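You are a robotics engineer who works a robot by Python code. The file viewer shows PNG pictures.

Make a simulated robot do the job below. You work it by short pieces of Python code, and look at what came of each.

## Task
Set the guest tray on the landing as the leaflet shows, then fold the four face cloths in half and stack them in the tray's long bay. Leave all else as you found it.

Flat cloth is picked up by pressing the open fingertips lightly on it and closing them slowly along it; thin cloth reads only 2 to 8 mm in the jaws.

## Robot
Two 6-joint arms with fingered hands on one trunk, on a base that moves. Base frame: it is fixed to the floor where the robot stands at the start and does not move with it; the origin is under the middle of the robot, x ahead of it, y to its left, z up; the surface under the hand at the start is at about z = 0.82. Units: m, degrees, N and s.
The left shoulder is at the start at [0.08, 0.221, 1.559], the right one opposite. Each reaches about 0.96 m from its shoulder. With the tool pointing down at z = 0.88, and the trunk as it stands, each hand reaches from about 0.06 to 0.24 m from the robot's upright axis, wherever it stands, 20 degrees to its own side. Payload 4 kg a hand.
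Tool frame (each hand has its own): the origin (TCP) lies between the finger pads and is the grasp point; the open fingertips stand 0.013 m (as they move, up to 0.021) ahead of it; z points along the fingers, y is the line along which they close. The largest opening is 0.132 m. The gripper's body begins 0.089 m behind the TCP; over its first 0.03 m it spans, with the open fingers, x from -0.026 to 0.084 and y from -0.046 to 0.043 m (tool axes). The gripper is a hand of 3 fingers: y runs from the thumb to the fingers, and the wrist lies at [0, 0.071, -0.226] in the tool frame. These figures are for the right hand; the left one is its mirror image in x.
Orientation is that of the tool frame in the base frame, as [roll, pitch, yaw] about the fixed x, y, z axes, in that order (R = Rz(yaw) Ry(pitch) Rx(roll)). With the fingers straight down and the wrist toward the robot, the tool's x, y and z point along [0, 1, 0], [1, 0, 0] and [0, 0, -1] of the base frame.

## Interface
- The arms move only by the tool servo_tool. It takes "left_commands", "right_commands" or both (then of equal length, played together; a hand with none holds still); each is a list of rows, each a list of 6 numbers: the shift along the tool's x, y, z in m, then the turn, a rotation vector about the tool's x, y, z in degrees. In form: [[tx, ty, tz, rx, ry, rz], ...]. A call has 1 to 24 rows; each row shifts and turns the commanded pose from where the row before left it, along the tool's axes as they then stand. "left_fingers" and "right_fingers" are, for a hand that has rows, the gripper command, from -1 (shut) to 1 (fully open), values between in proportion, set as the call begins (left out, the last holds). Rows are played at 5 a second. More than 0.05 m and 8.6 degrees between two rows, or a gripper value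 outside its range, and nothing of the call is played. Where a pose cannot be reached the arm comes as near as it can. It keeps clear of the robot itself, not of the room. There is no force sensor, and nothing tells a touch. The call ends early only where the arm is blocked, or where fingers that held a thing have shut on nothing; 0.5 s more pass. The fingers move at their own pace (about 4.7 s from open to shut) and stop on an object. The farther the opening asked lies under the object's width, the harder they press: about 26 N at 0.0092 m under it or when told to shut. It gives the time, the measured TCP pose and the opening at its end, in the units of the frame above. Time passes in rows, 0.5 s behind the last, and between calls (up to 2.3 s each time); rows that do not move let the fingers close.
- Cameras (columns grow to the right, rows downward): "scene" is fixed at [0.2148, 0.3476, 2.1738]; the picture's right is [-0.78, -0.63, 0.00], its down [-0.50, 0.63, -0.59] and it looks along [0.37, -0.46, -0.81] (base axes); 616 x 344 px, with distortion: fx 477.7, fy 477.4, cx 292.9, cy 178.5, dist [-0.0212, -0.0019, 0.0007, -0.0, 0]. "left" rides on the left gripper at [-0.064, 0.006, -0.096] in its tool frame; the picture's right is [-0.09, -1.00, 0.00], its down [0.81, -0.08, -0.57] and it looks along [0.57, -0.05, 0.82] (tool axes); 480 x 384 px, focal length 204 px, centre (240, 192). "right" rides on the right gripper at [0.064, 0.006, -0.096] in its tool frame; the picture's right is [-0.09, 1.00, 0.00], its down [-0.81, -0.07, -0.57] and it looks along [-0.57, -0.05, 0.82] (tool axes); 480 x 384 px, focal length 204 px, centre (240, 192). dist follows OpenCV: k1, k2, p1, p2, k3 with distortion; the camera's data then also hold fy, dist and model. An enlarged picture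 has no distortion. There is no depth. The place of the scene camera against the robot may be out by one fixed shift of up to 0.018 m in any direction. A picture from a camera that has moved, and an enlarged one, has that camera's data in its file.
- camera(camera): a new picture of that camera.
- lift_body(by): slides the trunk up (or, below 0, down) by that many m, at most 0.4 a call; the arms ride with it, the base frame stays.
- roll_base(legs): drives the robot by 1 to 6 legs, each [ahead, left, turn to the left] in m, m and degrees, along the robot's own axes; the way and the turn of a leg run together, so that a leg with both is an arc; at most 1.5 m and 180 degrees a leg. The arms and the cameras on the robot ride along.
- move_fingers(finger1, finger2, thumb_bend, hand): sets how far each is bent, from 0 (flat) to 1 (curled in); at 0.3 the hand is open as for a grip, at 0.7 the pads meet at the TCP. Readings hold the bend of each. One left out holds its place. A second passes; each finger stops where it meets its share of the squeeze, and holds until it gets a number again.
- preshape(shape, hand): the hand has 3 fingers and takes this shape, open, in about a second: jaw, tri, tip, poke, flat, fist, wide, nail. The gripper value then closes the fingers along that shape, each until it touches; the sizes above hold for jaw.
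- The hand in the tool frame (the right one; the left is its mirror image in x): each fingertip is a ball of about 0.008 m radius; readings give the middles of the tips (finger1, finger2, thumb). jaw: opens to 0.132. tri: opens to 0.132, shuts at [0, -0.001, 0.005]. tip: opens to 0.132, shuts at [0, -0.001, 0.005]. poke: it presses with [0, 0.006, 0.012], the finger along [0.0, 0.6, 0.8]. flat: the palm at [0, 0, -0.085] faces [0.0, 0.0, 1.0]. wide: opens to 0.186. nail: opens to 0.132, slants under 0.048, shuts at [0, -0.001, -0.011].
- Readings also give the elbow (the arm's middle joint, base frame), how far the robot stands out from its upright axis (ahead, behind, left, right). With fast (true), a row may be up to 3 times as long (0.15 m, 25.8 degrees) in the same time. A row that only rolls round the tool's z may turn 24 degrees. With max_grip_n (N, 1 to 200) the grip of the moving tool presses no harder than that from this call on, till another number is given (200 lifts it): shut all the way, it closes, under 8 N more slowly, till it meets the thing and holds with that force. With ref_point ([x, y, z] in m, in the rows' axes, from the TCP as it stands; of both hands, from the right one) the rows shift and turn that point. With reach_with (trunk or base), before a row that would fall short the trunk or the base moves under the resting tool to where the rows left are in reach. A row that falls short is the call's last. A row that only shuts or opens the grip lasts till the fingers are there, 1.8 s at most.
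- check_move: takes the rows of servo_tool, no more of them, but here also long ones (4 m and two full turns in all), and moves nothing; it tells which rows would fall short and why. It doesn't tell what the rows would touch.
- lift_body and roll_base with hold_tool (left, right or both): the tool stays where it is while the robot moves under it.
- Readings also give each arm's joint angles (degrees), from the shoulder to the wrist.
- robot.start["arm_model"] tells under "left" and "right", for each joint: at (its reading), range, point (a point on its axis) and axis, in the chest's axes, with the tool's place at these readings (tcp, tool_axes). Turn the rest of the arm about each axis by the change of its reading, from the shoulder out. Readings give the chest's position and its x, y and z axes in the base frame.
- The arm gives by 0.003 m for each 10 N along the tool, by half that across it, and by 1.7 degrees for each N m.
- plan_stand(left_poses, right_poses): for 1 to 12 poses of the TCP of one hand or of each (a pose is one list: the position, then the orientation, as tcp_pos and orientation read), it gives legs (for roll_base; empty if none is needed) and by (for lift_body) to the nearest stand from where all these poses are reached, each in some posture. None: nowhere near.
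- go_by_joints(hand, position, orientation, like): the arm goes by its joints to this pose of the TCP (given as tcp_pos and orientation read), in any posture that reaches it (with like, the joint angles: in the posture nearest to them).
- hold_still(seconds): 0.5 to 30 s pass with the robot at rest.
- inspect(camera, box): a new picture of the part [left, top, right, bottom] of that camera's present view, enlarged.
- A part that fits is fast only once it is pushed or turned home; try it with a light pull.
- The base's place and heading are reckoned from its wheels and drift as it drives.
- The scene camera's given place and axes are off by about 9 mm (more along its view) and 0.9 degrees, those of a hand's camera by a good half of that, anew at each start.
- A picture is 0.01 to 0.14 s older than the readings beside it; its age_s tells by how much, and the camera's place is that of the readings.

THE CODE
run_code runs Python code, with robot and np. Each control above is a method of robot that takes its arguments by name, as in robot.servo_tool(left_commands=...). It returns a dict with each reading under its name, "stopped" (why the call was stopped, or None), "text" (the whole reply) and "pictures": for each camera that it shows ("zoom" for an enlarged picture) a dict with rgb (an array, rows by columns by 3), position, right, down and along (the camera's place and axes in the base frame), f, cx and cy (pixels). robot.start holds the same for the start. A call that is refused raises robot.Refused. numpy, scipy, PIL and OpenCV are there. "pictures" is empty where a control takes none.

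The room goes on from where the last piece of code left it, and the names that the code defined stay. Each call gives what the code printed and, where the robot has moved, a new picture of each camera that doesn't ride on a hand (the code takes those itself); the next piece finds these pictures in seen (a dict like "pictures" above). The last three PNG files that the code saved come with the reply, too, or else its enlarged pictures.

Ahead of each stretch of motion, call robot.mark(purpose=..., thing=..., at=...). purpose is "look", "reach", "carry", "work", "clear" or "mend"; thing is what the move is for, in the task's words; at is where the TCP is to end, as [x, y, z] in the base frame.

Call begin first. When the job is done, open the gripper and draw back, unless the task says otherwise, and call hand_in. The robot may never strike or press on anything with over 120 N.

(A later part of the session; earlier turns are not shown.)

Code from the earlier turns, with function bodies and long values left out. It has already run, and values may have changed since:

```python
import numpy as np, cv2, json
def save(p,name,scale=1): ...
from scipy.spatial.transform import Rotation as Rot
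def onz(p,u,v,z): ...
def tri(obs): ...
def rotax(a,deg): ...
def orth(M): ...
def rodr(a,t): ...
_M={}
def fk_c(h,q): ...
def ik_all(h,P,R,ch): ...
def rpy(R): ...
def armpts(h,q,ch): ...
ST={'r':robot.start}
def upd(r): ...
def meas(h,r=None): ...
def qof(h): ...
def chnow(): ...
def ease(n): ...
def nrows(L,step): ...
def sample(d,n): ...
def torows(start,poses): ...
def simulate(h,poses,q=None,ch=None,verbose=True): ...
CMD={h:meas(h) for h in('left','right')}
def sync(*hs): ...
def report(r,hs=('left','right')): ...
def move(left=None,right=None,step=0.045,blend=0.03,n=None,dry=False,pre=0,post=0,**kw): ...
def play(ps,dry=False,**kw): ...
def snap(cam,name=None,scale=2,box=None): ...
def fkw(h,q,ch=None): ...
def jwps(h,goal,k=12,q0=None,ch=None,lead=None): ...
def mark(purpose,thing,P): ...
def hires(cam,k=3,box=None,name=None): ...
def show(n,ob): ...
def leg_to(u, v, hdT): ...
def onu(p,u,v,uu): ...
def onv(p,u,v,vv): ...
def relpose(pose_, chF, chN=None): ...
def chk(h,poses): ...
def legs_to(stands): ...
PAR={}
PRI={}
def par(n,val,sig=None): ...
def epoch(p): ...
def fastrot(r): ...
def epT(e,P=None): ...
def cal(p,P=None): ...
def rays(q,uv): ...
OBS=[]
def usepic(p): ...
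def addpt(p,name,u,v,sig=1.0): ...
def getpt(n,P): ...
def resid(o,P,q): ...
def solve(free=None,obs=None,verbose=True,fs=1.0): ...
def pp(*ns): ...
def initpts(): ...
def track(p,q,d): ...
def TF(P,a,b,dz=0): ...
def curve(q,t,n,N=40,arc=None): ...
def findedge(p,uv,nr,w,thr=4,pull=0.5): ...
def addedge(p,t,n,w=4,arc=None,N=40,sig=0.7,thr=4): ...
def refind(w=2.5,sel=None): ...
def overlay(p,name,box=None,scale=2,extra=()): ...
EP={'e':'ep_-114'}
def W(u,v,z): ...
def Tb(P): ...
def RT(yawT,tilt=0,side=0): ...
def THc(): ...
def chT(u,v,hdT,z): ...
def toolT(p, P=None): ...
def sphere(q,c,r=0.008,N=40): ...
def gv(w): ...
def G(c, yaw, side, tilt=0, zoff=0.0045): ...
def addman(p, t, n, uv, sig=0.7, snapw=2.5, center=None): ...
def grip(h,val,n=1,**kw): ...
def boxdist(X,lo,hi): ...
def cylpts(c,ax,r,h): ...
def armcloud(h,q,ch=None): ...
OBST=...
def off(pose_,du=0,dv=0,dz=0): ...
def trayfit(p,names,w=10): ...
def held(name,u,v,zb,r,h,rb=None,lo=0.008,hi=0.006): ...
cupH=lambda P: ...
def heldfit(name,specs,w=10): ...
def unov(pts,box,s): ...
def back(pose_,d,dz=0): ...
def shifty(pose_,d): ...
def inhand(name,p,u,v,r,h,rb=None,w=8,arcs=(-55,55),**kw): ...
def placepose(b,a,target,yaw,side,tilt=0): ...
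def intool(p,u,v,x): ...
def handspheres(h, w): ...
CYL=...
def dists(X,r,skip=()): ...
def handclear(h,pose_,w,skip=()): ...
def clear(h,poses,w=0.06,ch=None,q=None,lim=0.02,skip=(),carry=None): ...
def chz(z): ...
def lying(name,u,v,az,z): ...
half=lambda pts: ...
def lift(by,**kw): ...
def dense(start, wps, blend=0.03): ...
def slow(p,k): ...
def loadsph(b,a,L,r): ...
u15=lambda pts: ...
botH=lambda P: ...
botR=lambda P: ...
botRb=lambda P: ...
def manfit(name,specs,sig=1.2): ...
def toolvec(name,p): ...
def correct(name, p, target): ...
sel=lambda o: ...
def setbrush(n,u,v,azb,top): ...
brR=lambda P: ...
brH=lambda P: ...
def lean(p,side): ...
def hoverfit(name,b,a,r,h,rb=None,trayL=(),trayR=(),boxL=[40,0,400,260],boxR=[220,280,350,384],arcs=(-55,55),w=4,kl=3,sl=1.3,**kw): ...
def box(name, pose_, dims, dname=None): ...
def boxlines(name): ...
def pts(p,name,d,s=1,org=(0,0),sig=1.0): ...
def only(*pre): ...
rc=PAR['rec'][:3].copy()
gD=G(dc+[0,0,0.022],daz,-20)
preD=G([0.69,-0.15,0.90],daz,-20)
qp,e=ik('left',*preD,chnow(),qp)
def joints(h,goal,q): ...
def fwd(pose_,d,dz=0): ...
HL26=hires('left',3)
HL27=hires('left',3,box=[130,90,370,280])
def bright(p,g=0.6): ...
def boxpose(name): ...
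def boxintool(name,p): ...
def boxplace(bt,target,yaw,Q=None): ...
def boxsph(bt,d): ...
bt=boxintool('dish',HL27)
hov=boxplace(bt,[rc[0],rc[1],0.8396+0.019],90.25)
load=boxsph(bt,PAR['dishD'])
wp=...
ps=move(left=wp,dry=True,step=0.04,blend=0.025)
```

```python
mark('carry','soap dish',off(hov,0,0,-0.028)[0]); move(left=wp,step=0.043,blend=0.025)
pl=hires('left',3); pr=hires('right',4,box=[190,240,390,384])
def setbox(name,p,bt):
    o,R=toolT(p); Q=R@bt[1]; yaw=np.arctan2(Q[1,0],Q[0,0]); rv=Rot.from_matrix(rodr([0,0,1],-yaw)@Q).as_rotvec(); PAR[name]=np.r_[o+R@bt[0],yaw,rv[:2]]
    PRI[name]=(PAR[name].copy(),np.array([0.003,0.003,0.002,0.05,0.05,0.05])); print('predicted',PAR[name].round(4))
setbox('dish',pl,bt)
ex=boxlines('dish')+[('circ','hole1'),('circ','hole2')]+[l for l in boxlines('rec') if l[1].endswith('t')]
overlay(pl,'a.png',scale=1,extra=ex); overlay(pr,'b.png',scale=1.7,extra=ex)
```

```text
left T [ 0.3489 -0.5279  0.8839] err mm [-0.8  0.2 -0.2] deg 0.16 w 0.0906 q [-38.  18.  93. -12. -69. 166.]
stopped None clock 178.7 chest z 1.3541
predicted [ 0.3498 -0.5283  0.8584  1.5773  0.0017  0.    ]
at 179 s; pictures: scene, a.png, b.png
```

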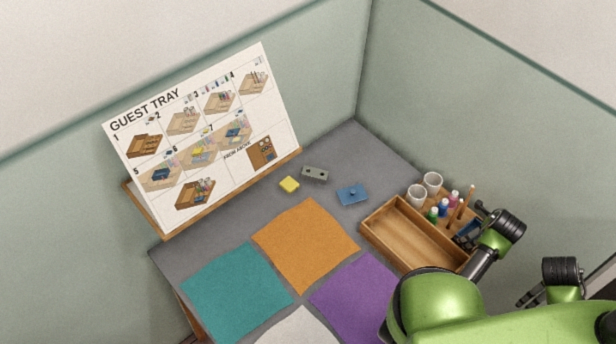

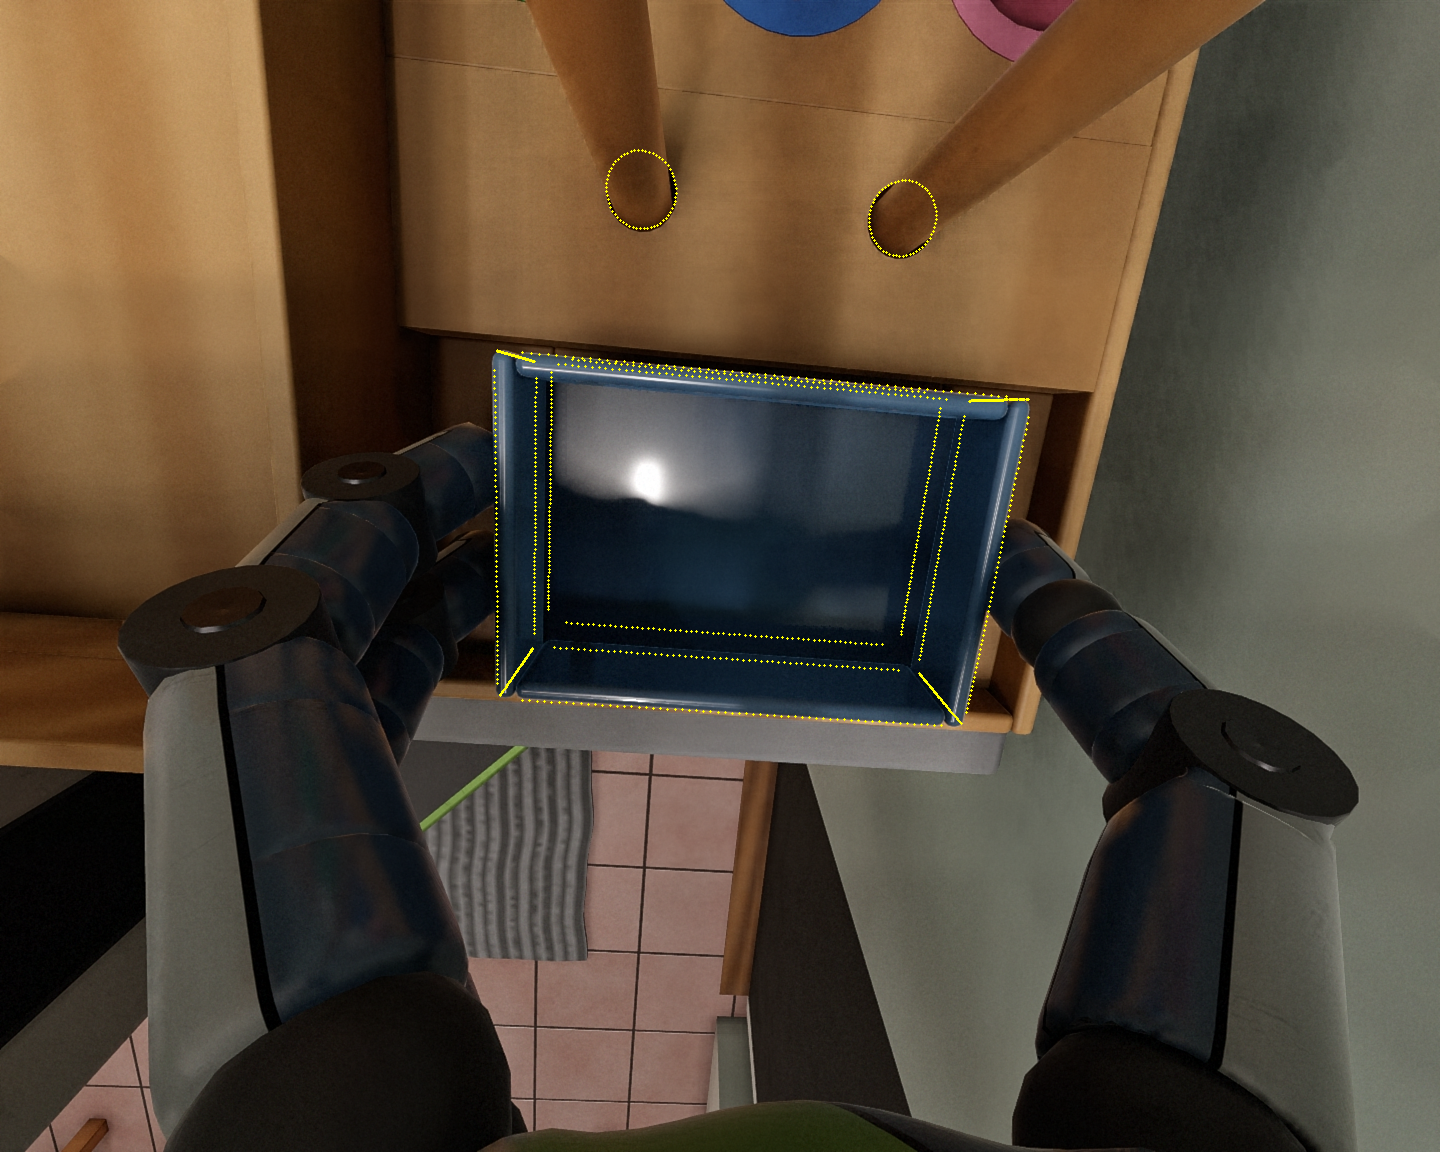

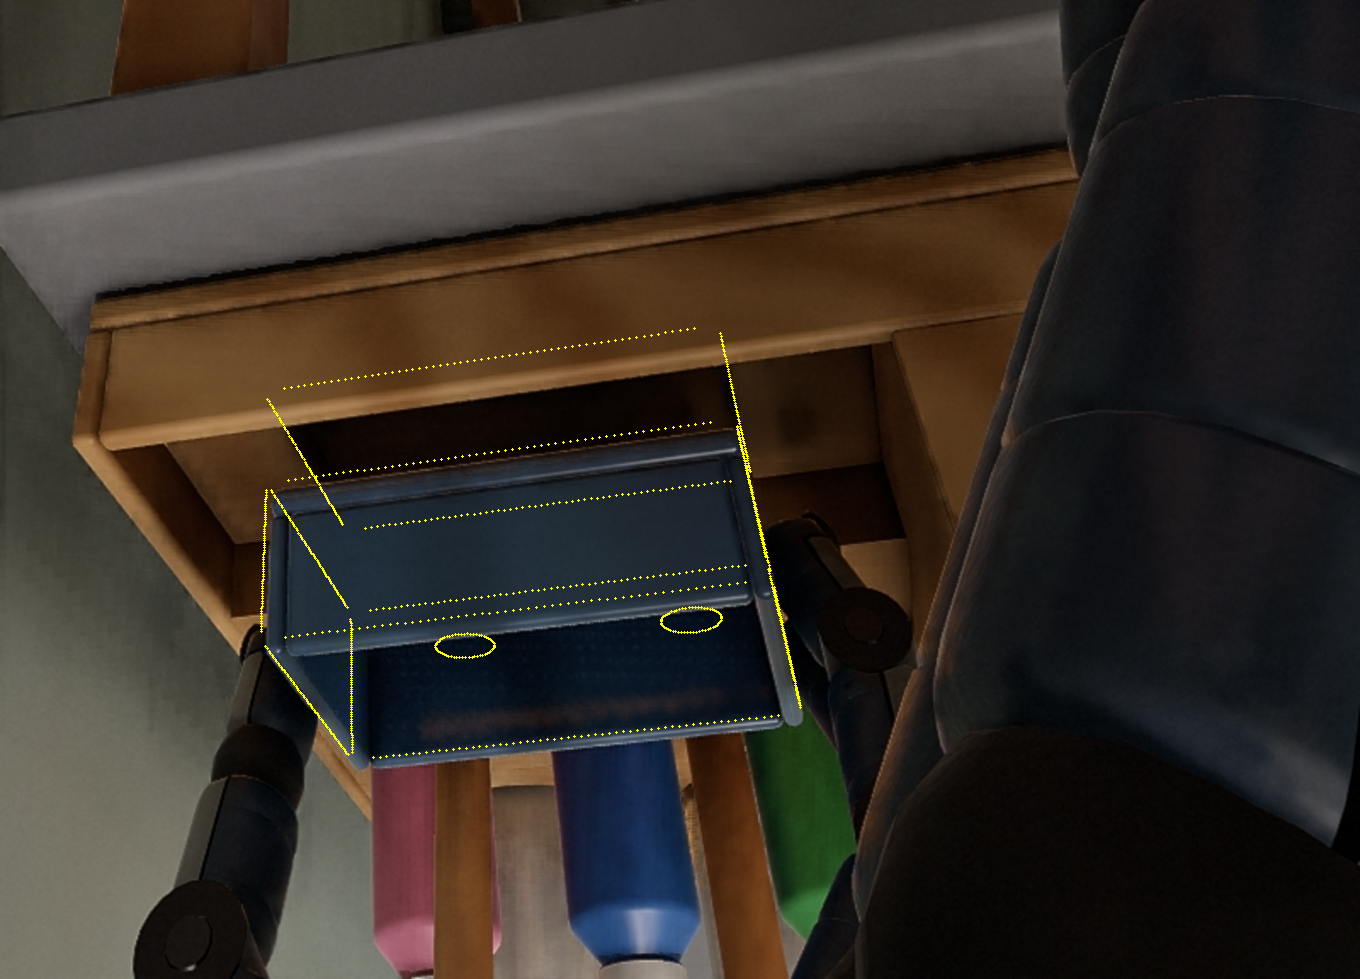

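```python
import inspect as _i
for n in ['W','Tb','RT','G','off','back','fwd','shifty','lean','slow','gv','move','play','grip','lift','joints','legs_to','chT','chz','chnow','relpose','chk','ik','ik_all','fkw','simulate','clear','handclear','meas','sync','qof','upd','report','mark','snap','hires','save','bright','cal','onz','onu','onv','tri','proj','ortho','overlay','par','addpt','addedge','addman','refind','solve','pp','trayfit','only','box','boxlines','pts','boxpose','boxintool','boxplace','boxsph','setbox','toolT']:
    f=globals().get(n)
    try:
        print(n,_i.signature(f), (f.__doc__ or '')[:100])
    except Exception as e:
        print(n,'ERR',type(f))
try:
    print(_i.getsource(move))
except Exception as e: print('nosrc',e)
print(CMD); print(bt); print(rc)
report() if True else None
```

```text
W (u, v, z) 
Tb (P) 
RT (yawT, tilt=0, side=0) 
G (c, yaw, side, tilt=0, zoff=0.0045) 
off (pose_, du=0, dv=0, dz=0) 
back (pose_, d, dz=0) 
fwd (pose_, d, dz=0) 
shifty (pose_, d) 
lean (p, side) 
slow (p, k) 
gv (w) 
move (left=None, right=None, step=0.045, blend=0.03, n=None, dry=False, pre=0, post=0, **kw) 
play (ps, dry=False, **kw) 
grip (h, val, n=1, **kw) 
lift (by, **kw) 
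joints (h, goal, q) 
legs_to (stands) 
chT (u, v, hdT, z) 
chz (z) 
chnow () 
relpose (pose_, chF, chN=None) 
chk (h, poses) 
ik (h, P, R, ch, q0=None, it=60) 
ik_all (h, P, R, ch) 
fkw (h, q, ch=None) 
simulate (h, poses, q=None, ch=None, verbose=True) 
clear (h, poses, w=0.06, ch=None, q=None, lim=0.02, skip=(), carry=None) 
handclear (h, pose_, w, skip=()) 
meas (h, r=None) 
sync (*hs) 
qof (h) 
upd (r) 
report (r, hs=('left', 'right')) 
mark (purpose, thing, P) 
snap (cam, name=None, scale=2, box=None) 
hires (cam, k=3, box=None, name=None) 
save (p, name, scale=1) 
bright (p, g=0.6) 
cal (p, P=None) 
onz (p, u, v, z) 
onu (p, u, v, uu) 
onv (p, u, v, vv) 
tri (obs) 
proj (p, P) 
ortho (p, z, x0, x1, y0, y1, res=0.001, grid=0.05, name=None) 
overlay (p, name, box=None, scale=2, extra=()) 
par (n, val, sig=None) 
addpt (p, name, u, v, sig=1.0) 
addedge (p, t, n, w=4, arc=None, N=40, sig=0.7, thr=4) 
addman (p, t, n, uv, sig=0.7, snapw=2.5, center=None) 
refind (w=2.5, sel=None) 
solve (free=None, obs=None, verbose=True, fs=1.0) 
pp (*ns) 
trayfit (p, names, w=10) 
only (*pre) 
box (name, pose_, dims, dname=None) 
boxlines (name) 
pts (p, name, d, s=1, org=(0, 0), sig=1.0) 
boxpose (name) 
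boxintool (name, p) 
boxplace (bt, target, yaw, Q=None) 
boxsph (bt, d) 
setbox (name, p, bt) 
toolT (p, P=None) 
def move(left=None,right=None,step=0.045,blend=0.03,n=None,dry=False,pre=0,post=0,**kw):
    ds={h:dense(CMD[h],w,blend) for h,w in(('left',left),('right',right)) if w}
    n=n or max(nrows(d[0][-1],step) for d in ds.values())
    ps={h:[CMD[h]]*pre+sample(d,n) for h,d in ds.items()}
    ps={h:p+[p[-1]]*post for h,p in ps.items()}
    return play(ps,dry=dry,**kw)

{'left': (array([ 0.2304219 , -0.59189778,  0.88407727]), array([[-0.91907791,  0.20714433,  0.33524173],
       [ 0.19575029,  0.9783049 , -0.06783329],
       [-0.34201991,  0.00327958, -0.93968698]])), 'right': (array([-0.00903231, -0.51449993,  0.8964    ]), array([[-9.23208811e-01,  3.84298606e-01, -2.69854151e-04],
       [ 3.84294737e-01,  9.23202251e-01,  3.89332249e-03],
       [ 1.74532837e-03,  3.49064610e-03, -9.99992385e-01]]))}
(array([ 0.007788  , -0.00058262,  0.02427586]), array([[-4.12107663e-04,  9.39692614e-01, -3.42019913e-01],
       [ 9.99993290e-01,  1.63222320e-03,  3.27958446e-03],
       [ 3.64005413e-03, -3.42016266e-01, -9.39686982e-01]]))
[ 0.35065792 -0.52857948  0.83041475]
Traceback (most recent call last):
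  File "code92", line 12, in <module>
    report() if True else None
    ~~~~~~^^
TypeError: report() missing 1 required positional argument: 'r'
at 179 s; pictures: none, as the robot has not moved
```

```python
print(OBST, CYL)
goal=boxplace(bt,(0.3507,-0.5286,0.8300),90.25)
print(Tb(goal[0]),Tb(CMD['left'][0]), np.degrees(Rot.from_matrix(CMD['left'][1].T@goal[1]).as_rotvec()))
pl=snap('left','l.png',2); pr=snap('right','r.png',2)
```

```text
{'shelf': ([0.772, -0.2, 1.148], [1.0, 0.257, 1.45]), 'brR': ([0.885, -0.182, 1.08], [1, -0.163, 1.15]), 'brL': ([0.885, 0.222, 1.08], [1, 0.24, 1.15]), 'wallR': ([0.0, -1, 0], [1.2, -0.642, 2]), 'wallB': ([0.976, -1, 0], [1.2, 1, 2]), 'table': ([0.265, -0.63, 0.78], [0.98, 0.275, 0.824]), 'divider': ([0.299, -0.4485, 0.8], [0.598, -0.442, 0.8935]), 'bayL': ([0.299, -0.29, 0.8], [0.598, -0.283, 0.8935]), 'bayN': ([0.299, -0.448, 0.8], [0.305, -0.283, 0.8935]), 'bayF': ([0.591, -0.448, 0.8], [0.598, -0.283, 0.8935]), 'deck': ([0.3875, -0.612, 0.8], [0.598, -0.448, 0.855]), 'holder': ([0.8, -0.368, 0.8], [0.9, -0.285, 0.852]), 'trayN': ([0.299, -0.612, 0.8], [0.305, -0.448, 0.855]), 'trayR': ([0.299, -0.612, 0.8], [0.598, -0.606, 0.855]), 'recsh': ([0.305, -0.606, 0.8], [0.39, -0.448, 0.8396])} {'cup2': (0.552, -0.567, 0.03, 0.92), 'cup1': (0.5516, -0.489, 0.03, 0.92), 'knob': (0.717, -0.371, 0.012, 0.85), 'botp': (np.float64(0.47330298376341245), np.float64(-0.5782429365741732), 0.016, 0.921), 'botb': (np.float64(0.4730909024503348), np.float64(-0.5281910261425287), 0.016, 0.921), 'botg': (np.float64(0.47287882113725715), np.float64(-0.4781391157108841), 0.016, 0.921), 'brush2': (np.float64(0.41931137954938025), np.float64(-0.5564047568141127), 0.007, 1.007), 'brush2b': (np.float64(0.4264034763318407), np.float64(-0.5619457100920436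), 0.0065, 1.007), 'brush1': (np.float64(0.41907421896217567), np.float64(-0.5004340524817886), 0.007, 1.007), 'brush1b': (np.float64(0.42616631574463615), np.float64(-0.5059750057597195), 0.0065, 1.007)}
[ 0.34971247 -0.52810685  0.85547727] [ 0.34967039 -0.52808632  0.88407727] [-2.04525129e-16 -2.77400480e-15  3.51690954e-15]
at 179 s; pictures: l.png, r.png
```

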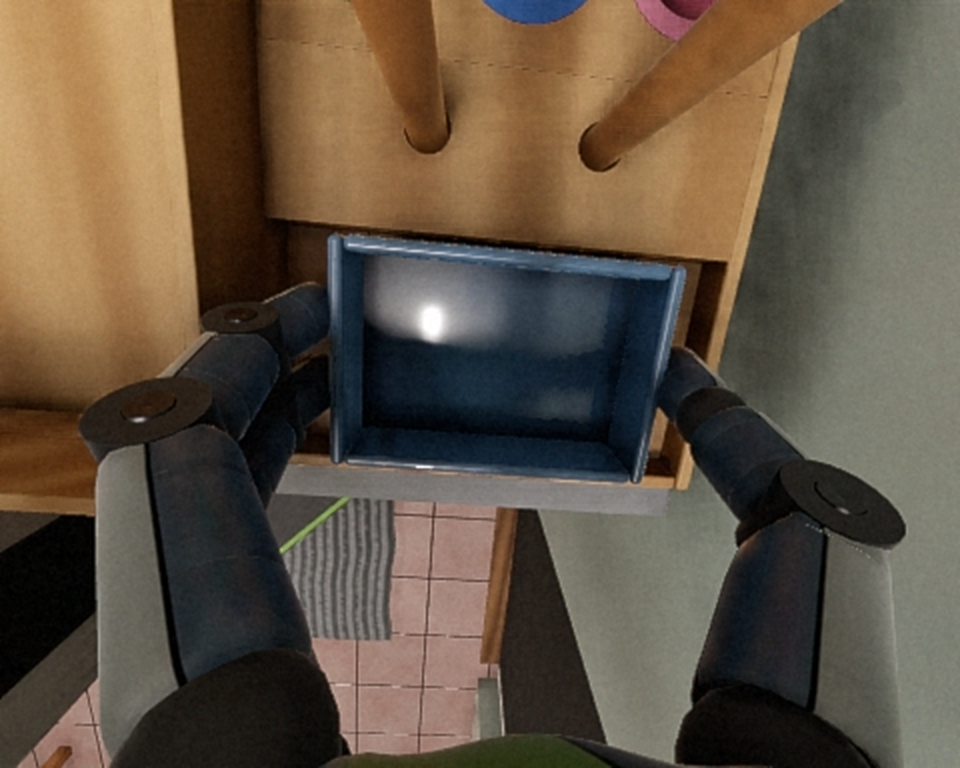

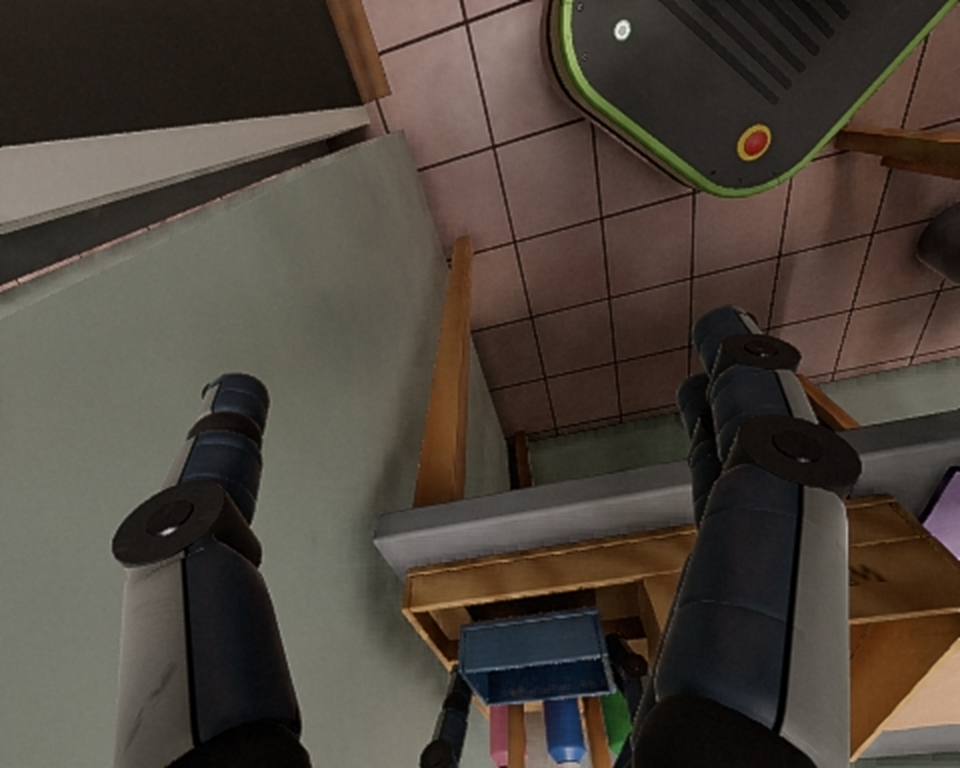

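```python
g=off(goal,0.0008,-0.0003,0.0)
mark('carry','soap dish',g[0])
r=move(left=[off(g,0,0,0.016),slow(g,1.5)],step=0.010,post=1)
pl=hires('left',3,[120,80,400,280]); pr=hires('right',4,[190,240,390,384])
print([k for k in PAR if 'dish' in k or 'rec' in k])
save(pl,'l.png'); save(bright(pr),'r.png')
```

```text
left T [ 0.3494 -0.528   0.858 ] err mm [-1.1  0.4  2.5] deg 0.22 w 0.09 q [-38.  17.  89. -12. -64. 167.]
stopped None clock 180.1 chest z 1.3542
['dish', 'dishD', 'rec', 'recD']
at 180 s; pictures: scene, l.png, r.png
```

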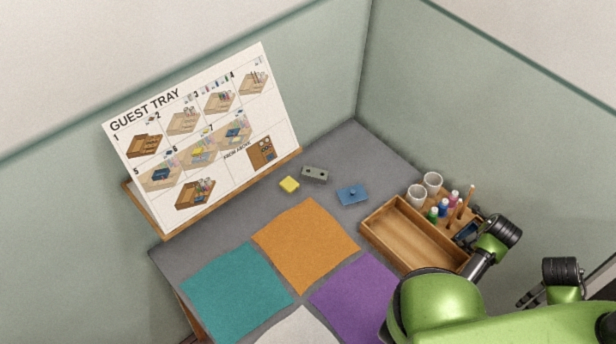

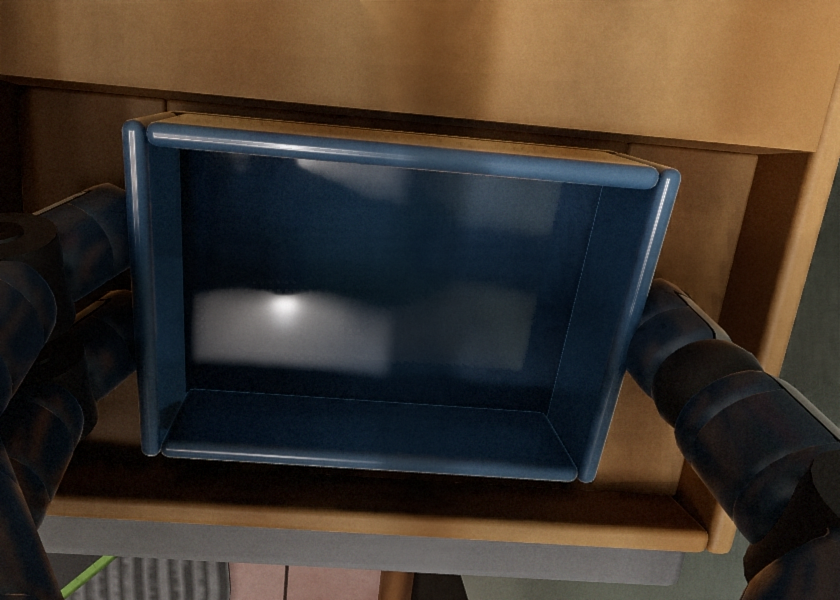

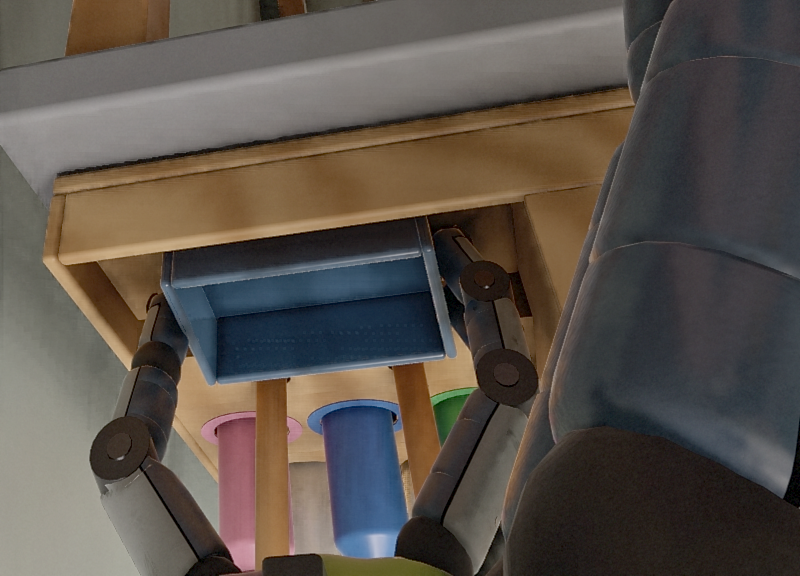

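```python
pp('dish','dishD','rec','recD')
setbox('dish',pl,bt)
overlay(pl,'l.png',scale=1.3,extra=boxlines('dish')+[l for l in boxlines('rec') if l[1].endswith('t')])
q=dict(pr); 
overlay(pr,'r.png',scale=1.3,extra=boxlines('dish'))
print(ST['r']['left_fingertips'],ST['r']['left_bend'])
P_,R_=meas('left')
for k,t in zip(['f1','f2','th'],np.array(ST['r']['left_fingertips']).reshape(3,3) if not isinstance(ST['r']['left_fingertips'],dict) else ST['r']['left_fingertips'].values()):
    print(k,t,Tb(P_+R_@np.array(t)).round(4))
```

```text
dish [0.3498, -0.5283, 0.8584, 1.5773, 0.0017, 0.0] sd [0.1, 0.1, 0.1, 1.7, 0.1, 0.1]
dishD [0.0962, 0.0663, 0.0282] sd [0.2, 0.2, 0.0]
rec [0.3507, -0.5286, 0.8304, 1.5755, -0.0, -0.0] sd [0.2, 0.1, 0.3, 2.6, 0.1, 0.1]
recD [0.0986, 0.0689, 0.0092] sd [0.3, 0.5, 0.3]
predicted [ 0.3505 -0.5286  0.8325  1.5761 -0.0017  0.0033]
[[-0.0123, 0.054, 0.0061], [0.0121, 0.0537, 0.005], [0.0002, -0.055, 0.0035]] [0.42, 0.42, 0.43]
f1 [-0.0123  0.054   0.0061] [ 0.3627 -0.4739  0.8565]
f2 [0.0121 0.0537 0.005 ] [ 0.3394 -0.4744  0.8491]
th [ 0.0002 -0.055   0.0035] [ 0.3508 -0.583   0.8546]
at 180 s; pictures: l.png, r.png
```

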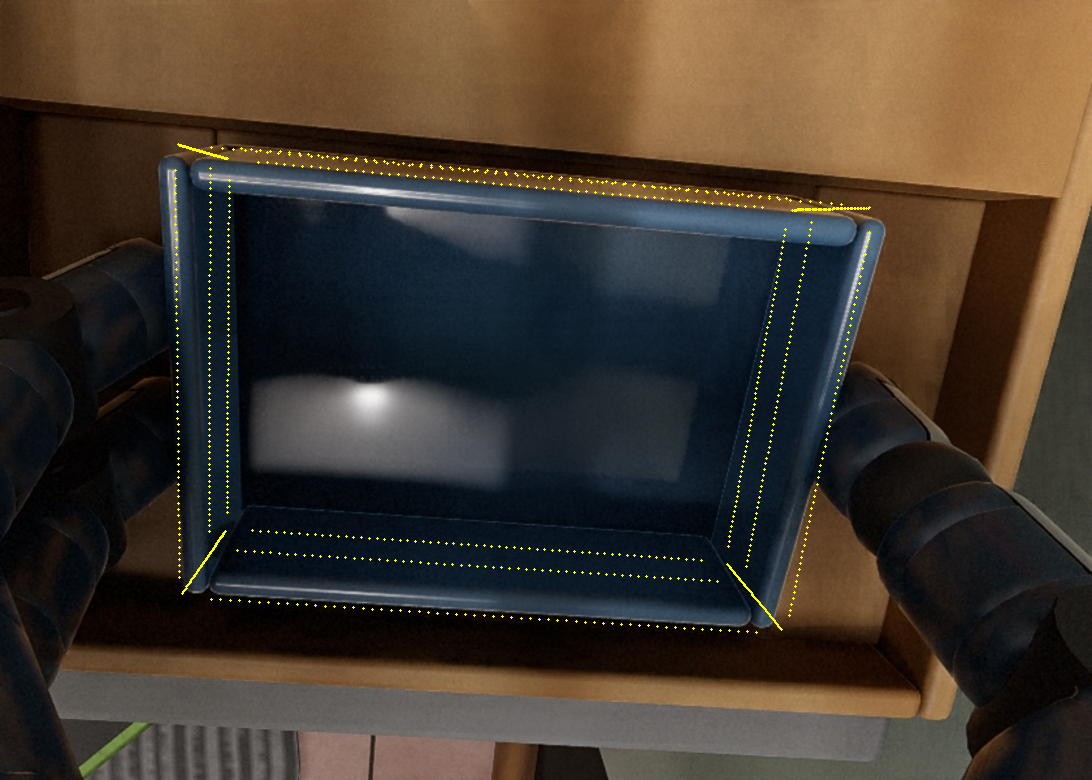

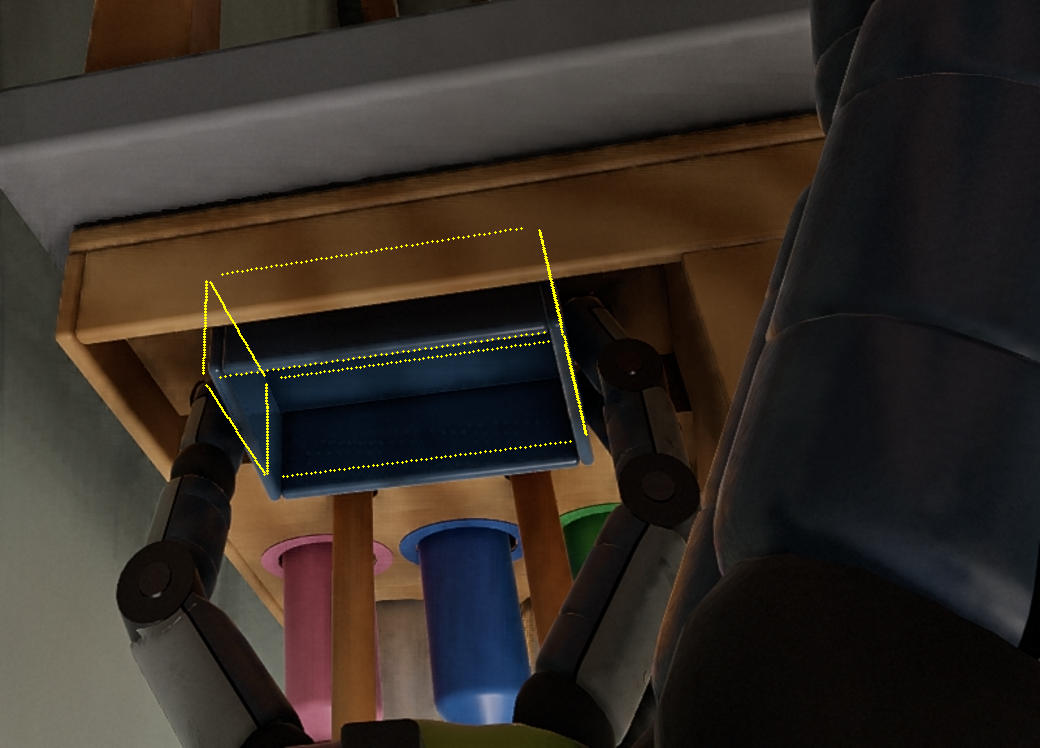

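```python
pz=hires('left',6,[150,100,360,160]); save(bright(pz,0.7),'a.png')
pz2=hires('right',6,[210,280,330,350]); save(bright(pz2,0.5),'b.png',1.5)
ps_=hires('scene',6,[430,190,510,270]); save(bright(ps_,0.6),'c.png',2)
```

```text
at 180 s; pictures: a.png, b.png, c.png
```

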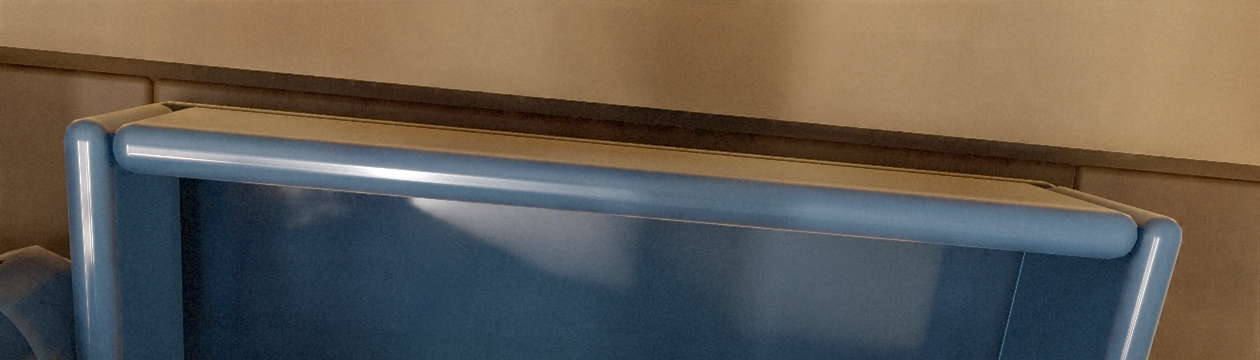

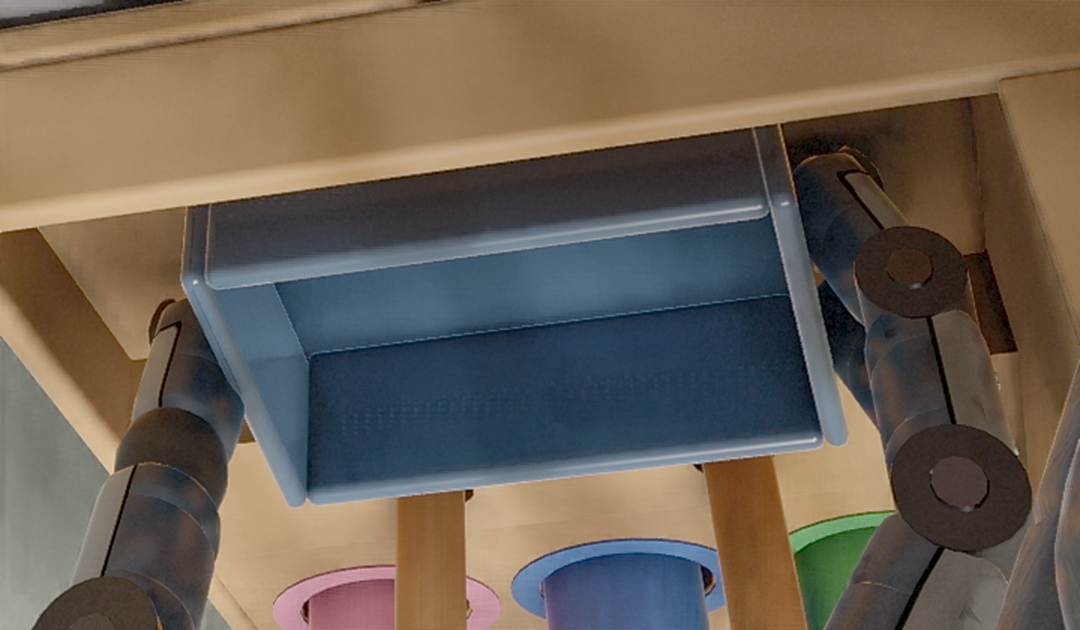

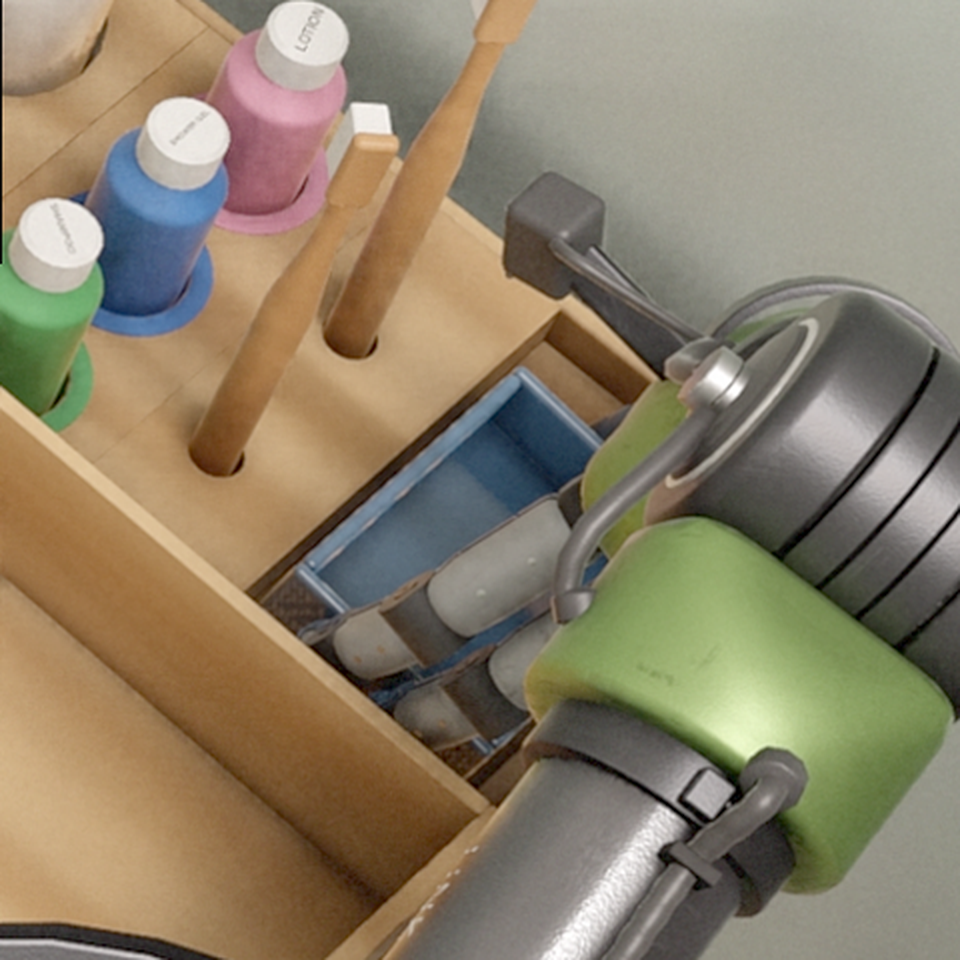

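```python
cl,cr=cal(pl),cal(pz2)
L={'far v+':(176,172),'far v-':(870,236),'near v+':(198,581),'near v-':(764,616)}
Rr={'far v+':(835,433),'far v-':(297,494),'near v+':(786,205),'near v-':(194,284)}
X={}
for k in L:
    X[k],e=tri([(cl,L[k][0]/1.3,L[k][1]/1.3),(cr,Rr[k][0]/1.5,Rr[k][1]/1.5)]); print(k,X[k].round(4),e)
print(np.linalg.norm(X['far v+']-X['far v-']),np.linalg.norm(X['near v+']-X['near v-']),np.linalg.norm(X['far v+']-X['near v+']),np.linalg.norm(X['far v-']-X['near v-']))
cz=cal(pz)
for n,uv in {'seamL top':(153,80),'seamL bot':(153,102),'seamR top':(1079,166),'seamR bot':(1078,186),'dish botL':(172,102),'dish botR':(1045,182)}.items(): print(n,onz(cz,*uv,0.8396).round(4))
for n,uv in {'deck edge':(600,102),'deck edge2':(100,56)}.items(): print(n,onz(cz,*uv,0.855).round(4))
for n,uv in {'deck foot':(600,120),'deck foot2':(100,73)}.items(): print(n,onz(cz,*uv,0.8396).round(4))
```

```text
far v+ [ 0.3796 -0.4819  0.8666] [0.0003, 0.0003]
far v- [ 0.3798 -0.5733  0.8667] [0.0002, 0.0002]
near v+ [ 0.3189 -0.4822  0.8584] [0.0006, 0.0006]
near v- [ 0.3193 -0.5738  0.8585] [0.0, 0.0]
0.09133009802647248 0.09164411846789543 0.06128796770700369 0.06107495500982039
seamL top [ 0.3873 -0.48    0.8396]
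seamL bot [ 0.3852 -0.4801  0.8396]
seamR top [ 0.3878 -0.5776  0.8396]
seamR bot [ 0.3857 -0.5779  0.8396]
dish botL [ 0.3853 -0.482   0.8396]
dish botR [ 0.3858 -0.5743  0.8396]
deck edge [ 0.388  -0.5247  0.855 ]
deck edge2 [ 0.3877 -0.4794  0.855 ]
deck foot [ 0.3877 -0.5261  0.8396]
deck foot2 [ 0.3875 -0.4747  0.8396]
at 180 s; pictures: none, as the robot has not moved
```

```python
g2=off(g,-0.003,-0.0005,0.0003)
mark('work','soap dish',g2[0])
r=move(left=[g2],n=2,post=1)
pl=hires('left',3,[120,80,400,280]); pz2=hires('right',6,[210,280,330,350])
save(bright(pl,0.7),'l.png',1.3); save(bright(pz2,0.5),'b.png',1.5)
```

```text
left T [ 0.3486 -0.5283  0.8579] err mm [1.1 0.6 2.1] deg 0.32 w 0.0897 q [-38.  18.  89. -12. -64. 167.]
stopped None clock 180.7 chest z 1.3541
at 181 s; pictures: scene, l.png, b.png
```

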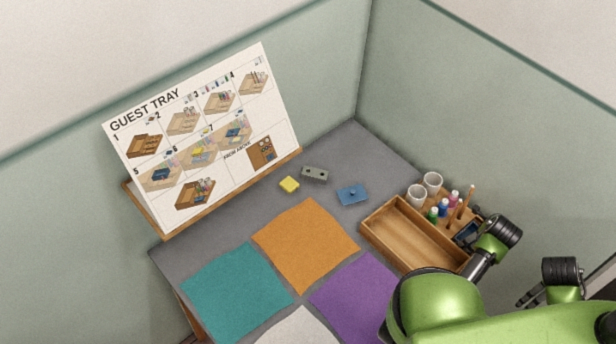

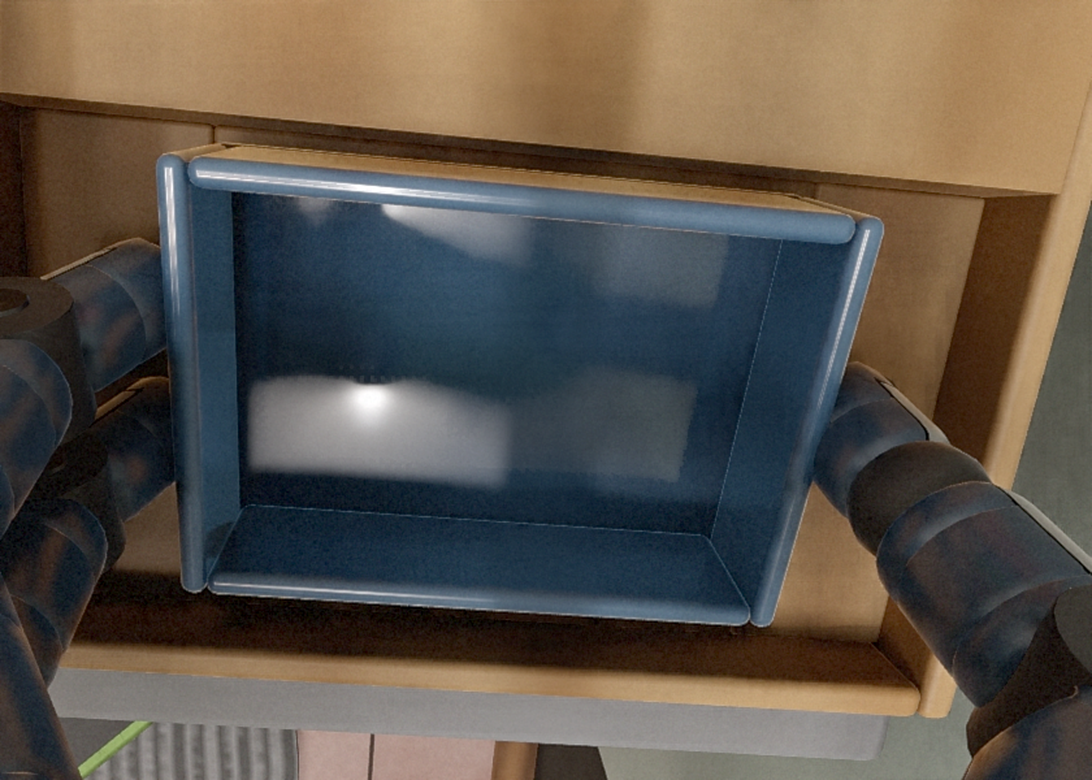

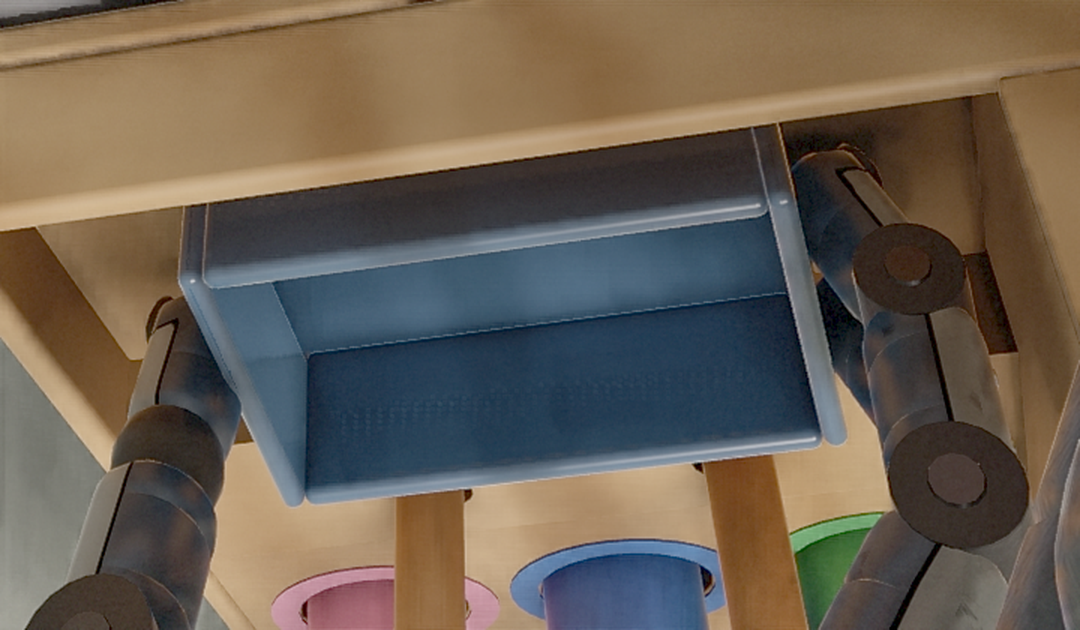

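```python
g3=off(g2,-0.0003,0,0.0)
mark('work','soap dish',g3[0])
r=play({'left':[off(g3,0,0,0.0035),off(g3,0,0,0.0035),off(g3,0,0,0.002),off(g3,0,0,0.0005)]})
pl=hires('left',3,[120,80,400,280]); pz2=hires('right',6,[210,280,330,350])
save(bright(pl,0.7),'l.png',1.3); save(bright(pz2,0.5),'b.png',1.5)
```

```text
left T [ 0.3463 -0.5287  0.8566] err mm [-0.9  0.2  0.3] deg 0.23 w 0.0897 q [-38.  17.  89. -12. -64. 168.]
stopped None clock 182.0 chest z 1.3541
at 182 s; pictures: scene, l.png, b.png
```

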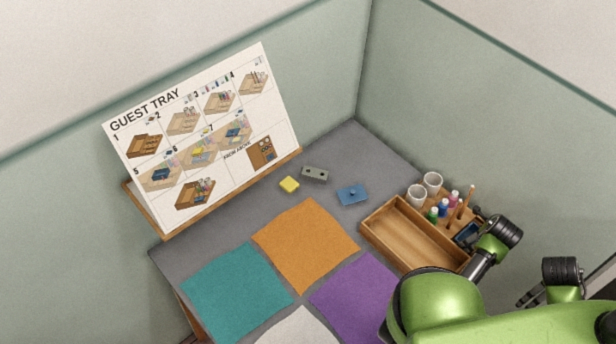

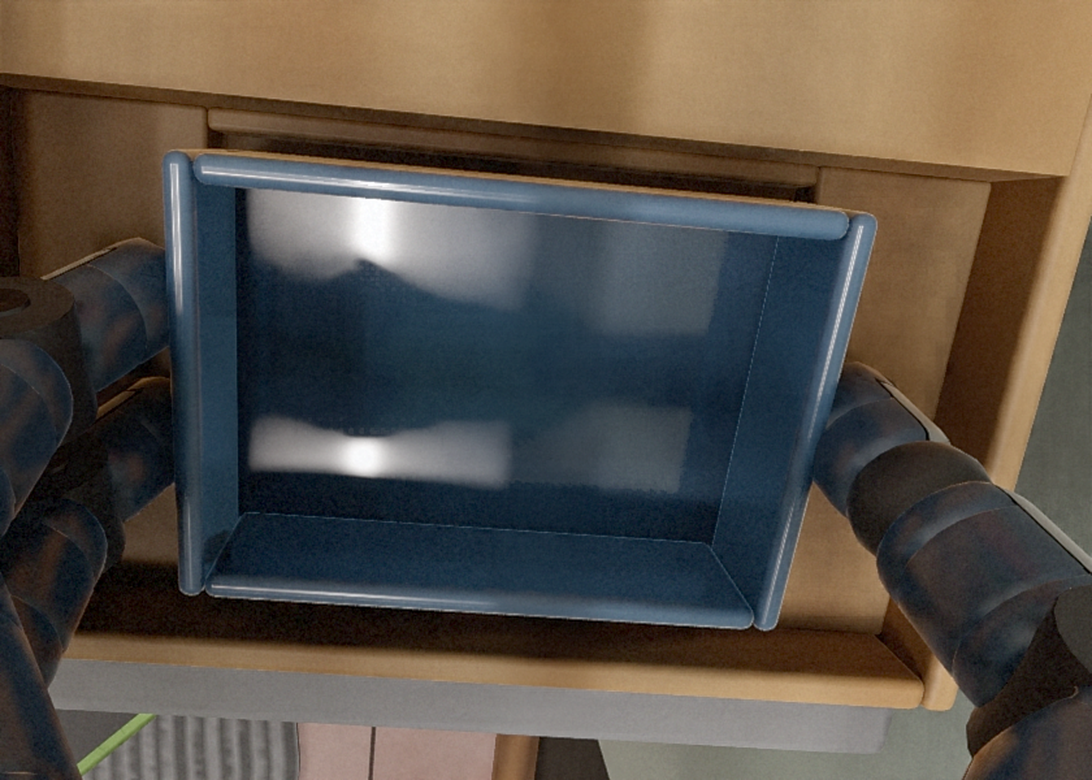

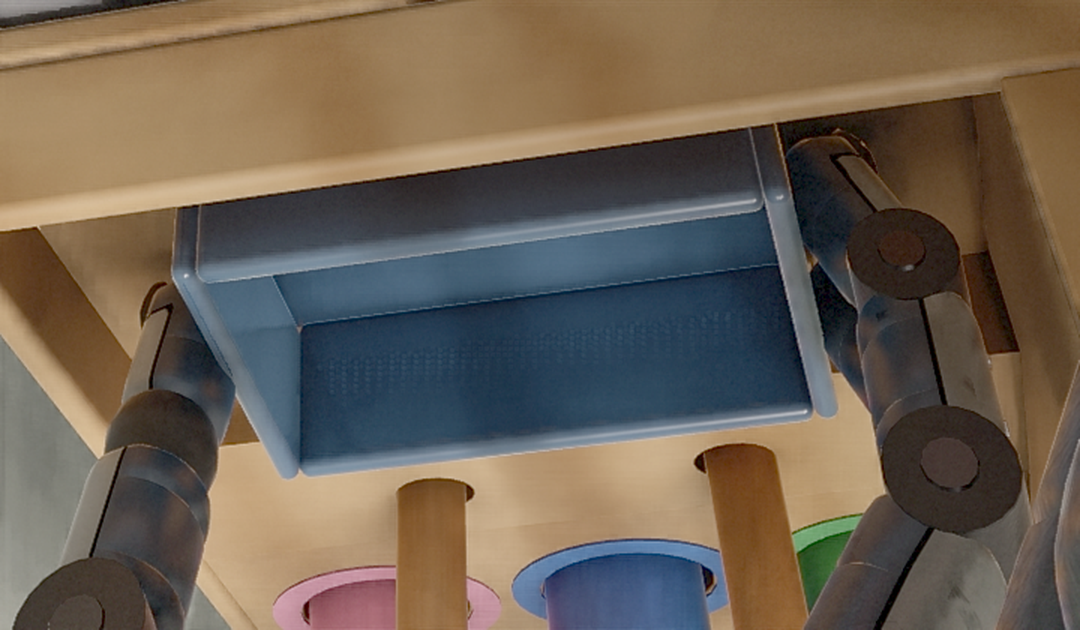

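```python
cl,cr=cal(pl),cal(pz2)
L={'far v+':(178,166),'far v-':(864,229),'near v+':(191,585),'near v-':(767,619)}
Rr={'far v+':(825,406),'far v-':(289,467),'near v+':(778,198),'near v-':(184,276)}
X={}
for k in L:
    X[k],e=tri([(cl,L[k][0]/1.3,L[k][1]/1.3),(cr,Rr[k][0]/1.5,Rr[k][1]/1.5)]); print(k,X[k].round(4),e)
print('recess far edge',onz(cl,230/1.3,135/1.3,0.8396).round(4),onz(cl,790/1.3,188/1.3,0.8396).round(4))
print(_M['left']['rng'])
```

```text
far v+ [ 0.3775 -0.4825  0.8634] [0.0, 0.0]
far v- [ 0.3779 -0.5741  0.8632] [0.0002, 0.0002]
near v+ [ 0.3159 -0.4828  0.8589] [0.0001, 0.0001]
near v- [ 0.3165 -0.5746  0.8585] [0.0, 0.0]
recess far edge [ 0.3836 -0.4831  0.8396] [ 0.3839 -0.5731  0.8396]
[[-107.  107.]
 [ -66.  124.]
 [   2.  147.]
 [-164.  164.]
 [-115.  115.]
 [-172.  172.]]
at 182 s; pictures: none, as the robot has not moved
```

```python
p,R,pts_,axs=fk_c('left',qof('left')); print('q6 axis in tool',R.T@axs[5],'wrist in tool',R.T@(pts_[4]-p))
print([k for k in PAR if 'soap' in k or 'lid' in k]); 
for k in PAR:
    if 'soap' in k or 'lid' in k: pp(k)
OBST['dish']=([0.315,-0.577,0.8],[0.383,-0.480,0.8586])
ch=chnow()
for side in (0,8,15,22):
  for tilt in (0,):
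    gs=G((0.884,-0.234,0.832),184,side,tilt)
    print('side',side,[q.round(0) for q in ik_all('left',*gs,ch)])
for z in (1.354,1.40,1.43):
  for side in (0,8,15):
   for tilt in (12,-12):
    gp=G((0.349,-0.5386,0.861),270,side,tilt)
    S=ik_all('left',*gp,chz(z))
    w=Tb(gp[0]+gp[1]@np.array([0,0.071,-0.226]))
    print(z,'side',side,'tilt',tilt,'wrist',w.round(3),[q.round(0) for q in S])
```

```text
q6 axis in tool [-6.66777351e-05  6.42794230e-01 -7.66038885e-01] wrist in tool [ 7.41779054e-06  7.06808985e-02 -2.25566190e-01]
['lid', 'lidD']
lid [0.7166, -0.3707, 0.8255, 1.2017, 0.0, -0.0] sd [0.2, 0.3, 0.6, 3.7, 0.1, 0.1]
lidD [0.0951, 0.065, 0.004] sd [0.4, 0.4, 0.1]
side 0 [array([  21.,   59.,   16.,  -27.,  -41., -137.]), array([ 21.,  59.,  16., 153.,  41.,  43.])]
side 8 [array([  23.,   49.,   34.,  -15.,  -44., -145.])]
side 15 [array([  26.,   46.,   40.,   -6.,  -43., -149.])]
side 22 [array([  28.,   43.,   43.,    3.,  -41., -153.])]
1.354 side 0 tilt 12 wrist [ 0.349 -0.656  1.072] []
1.354 side 0 tilt -12 wrist [ 0.349 -0.56   1.101] []
1.354 side 8 tilt 12 wrist [ 0.317 -0.656  1.07 ] []
1.354 side 8 tilt -12 wrist [ 0.317 -0.561  1.099] []
1.354 side 15 tilt 12 wrist [ 0.289 -0.654  1.064] []
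1.354 side 15 tilt -12 wrist [ 0.289 -0.562  1.094] []
1.4 side 0 tilt 12 wrist [ 0.349 -0.656  1.072] []
1.4 side 0 tilt -12 wrist [ 0.349 -0.56   1.101] []
1.4 side 8 tilt 12 wrist [ 0.317 -0.656  1.07 ] []
1.4 side 8 tilt -12 wrist [ 0.317 -0.561  1.099] []
1.4 side 15 tilt 12 wrist [ 0.289 -0.654  1.064] []
1.4 side 15 tilt -12 wrist [ 0.289 -0.562  1.094] []
1.43 side 0 tilt 12 wrist [ 0.349 -0.656  1.072] []
1.43 side 0 tilt -12 wrist [ 0.349 -0.56   1.101] [array([ -32.,   39.,   47.,   -7., -113.,  -14.])]
1.43 side 8 tilt 12 wrist [ 0.317 -0.656  1.07 ] []
1.43 side 8 tilt -12 wrist [ 0.317 -0.561  1.099] [array([ -35.,   38.,   49.,  -12., -113.,   -9.])]
1.43 side 15 tilt 12 wrist [ 0.289 -0.654  1.064] []
1.43 side 15 tilt -12 wrist [ 0.289 -0.562  1.094] [array([ -38.,   37.,   49.,  -16., -113.,   -3.])]
at 182 s; pictures: none, as the robot has not moved
```

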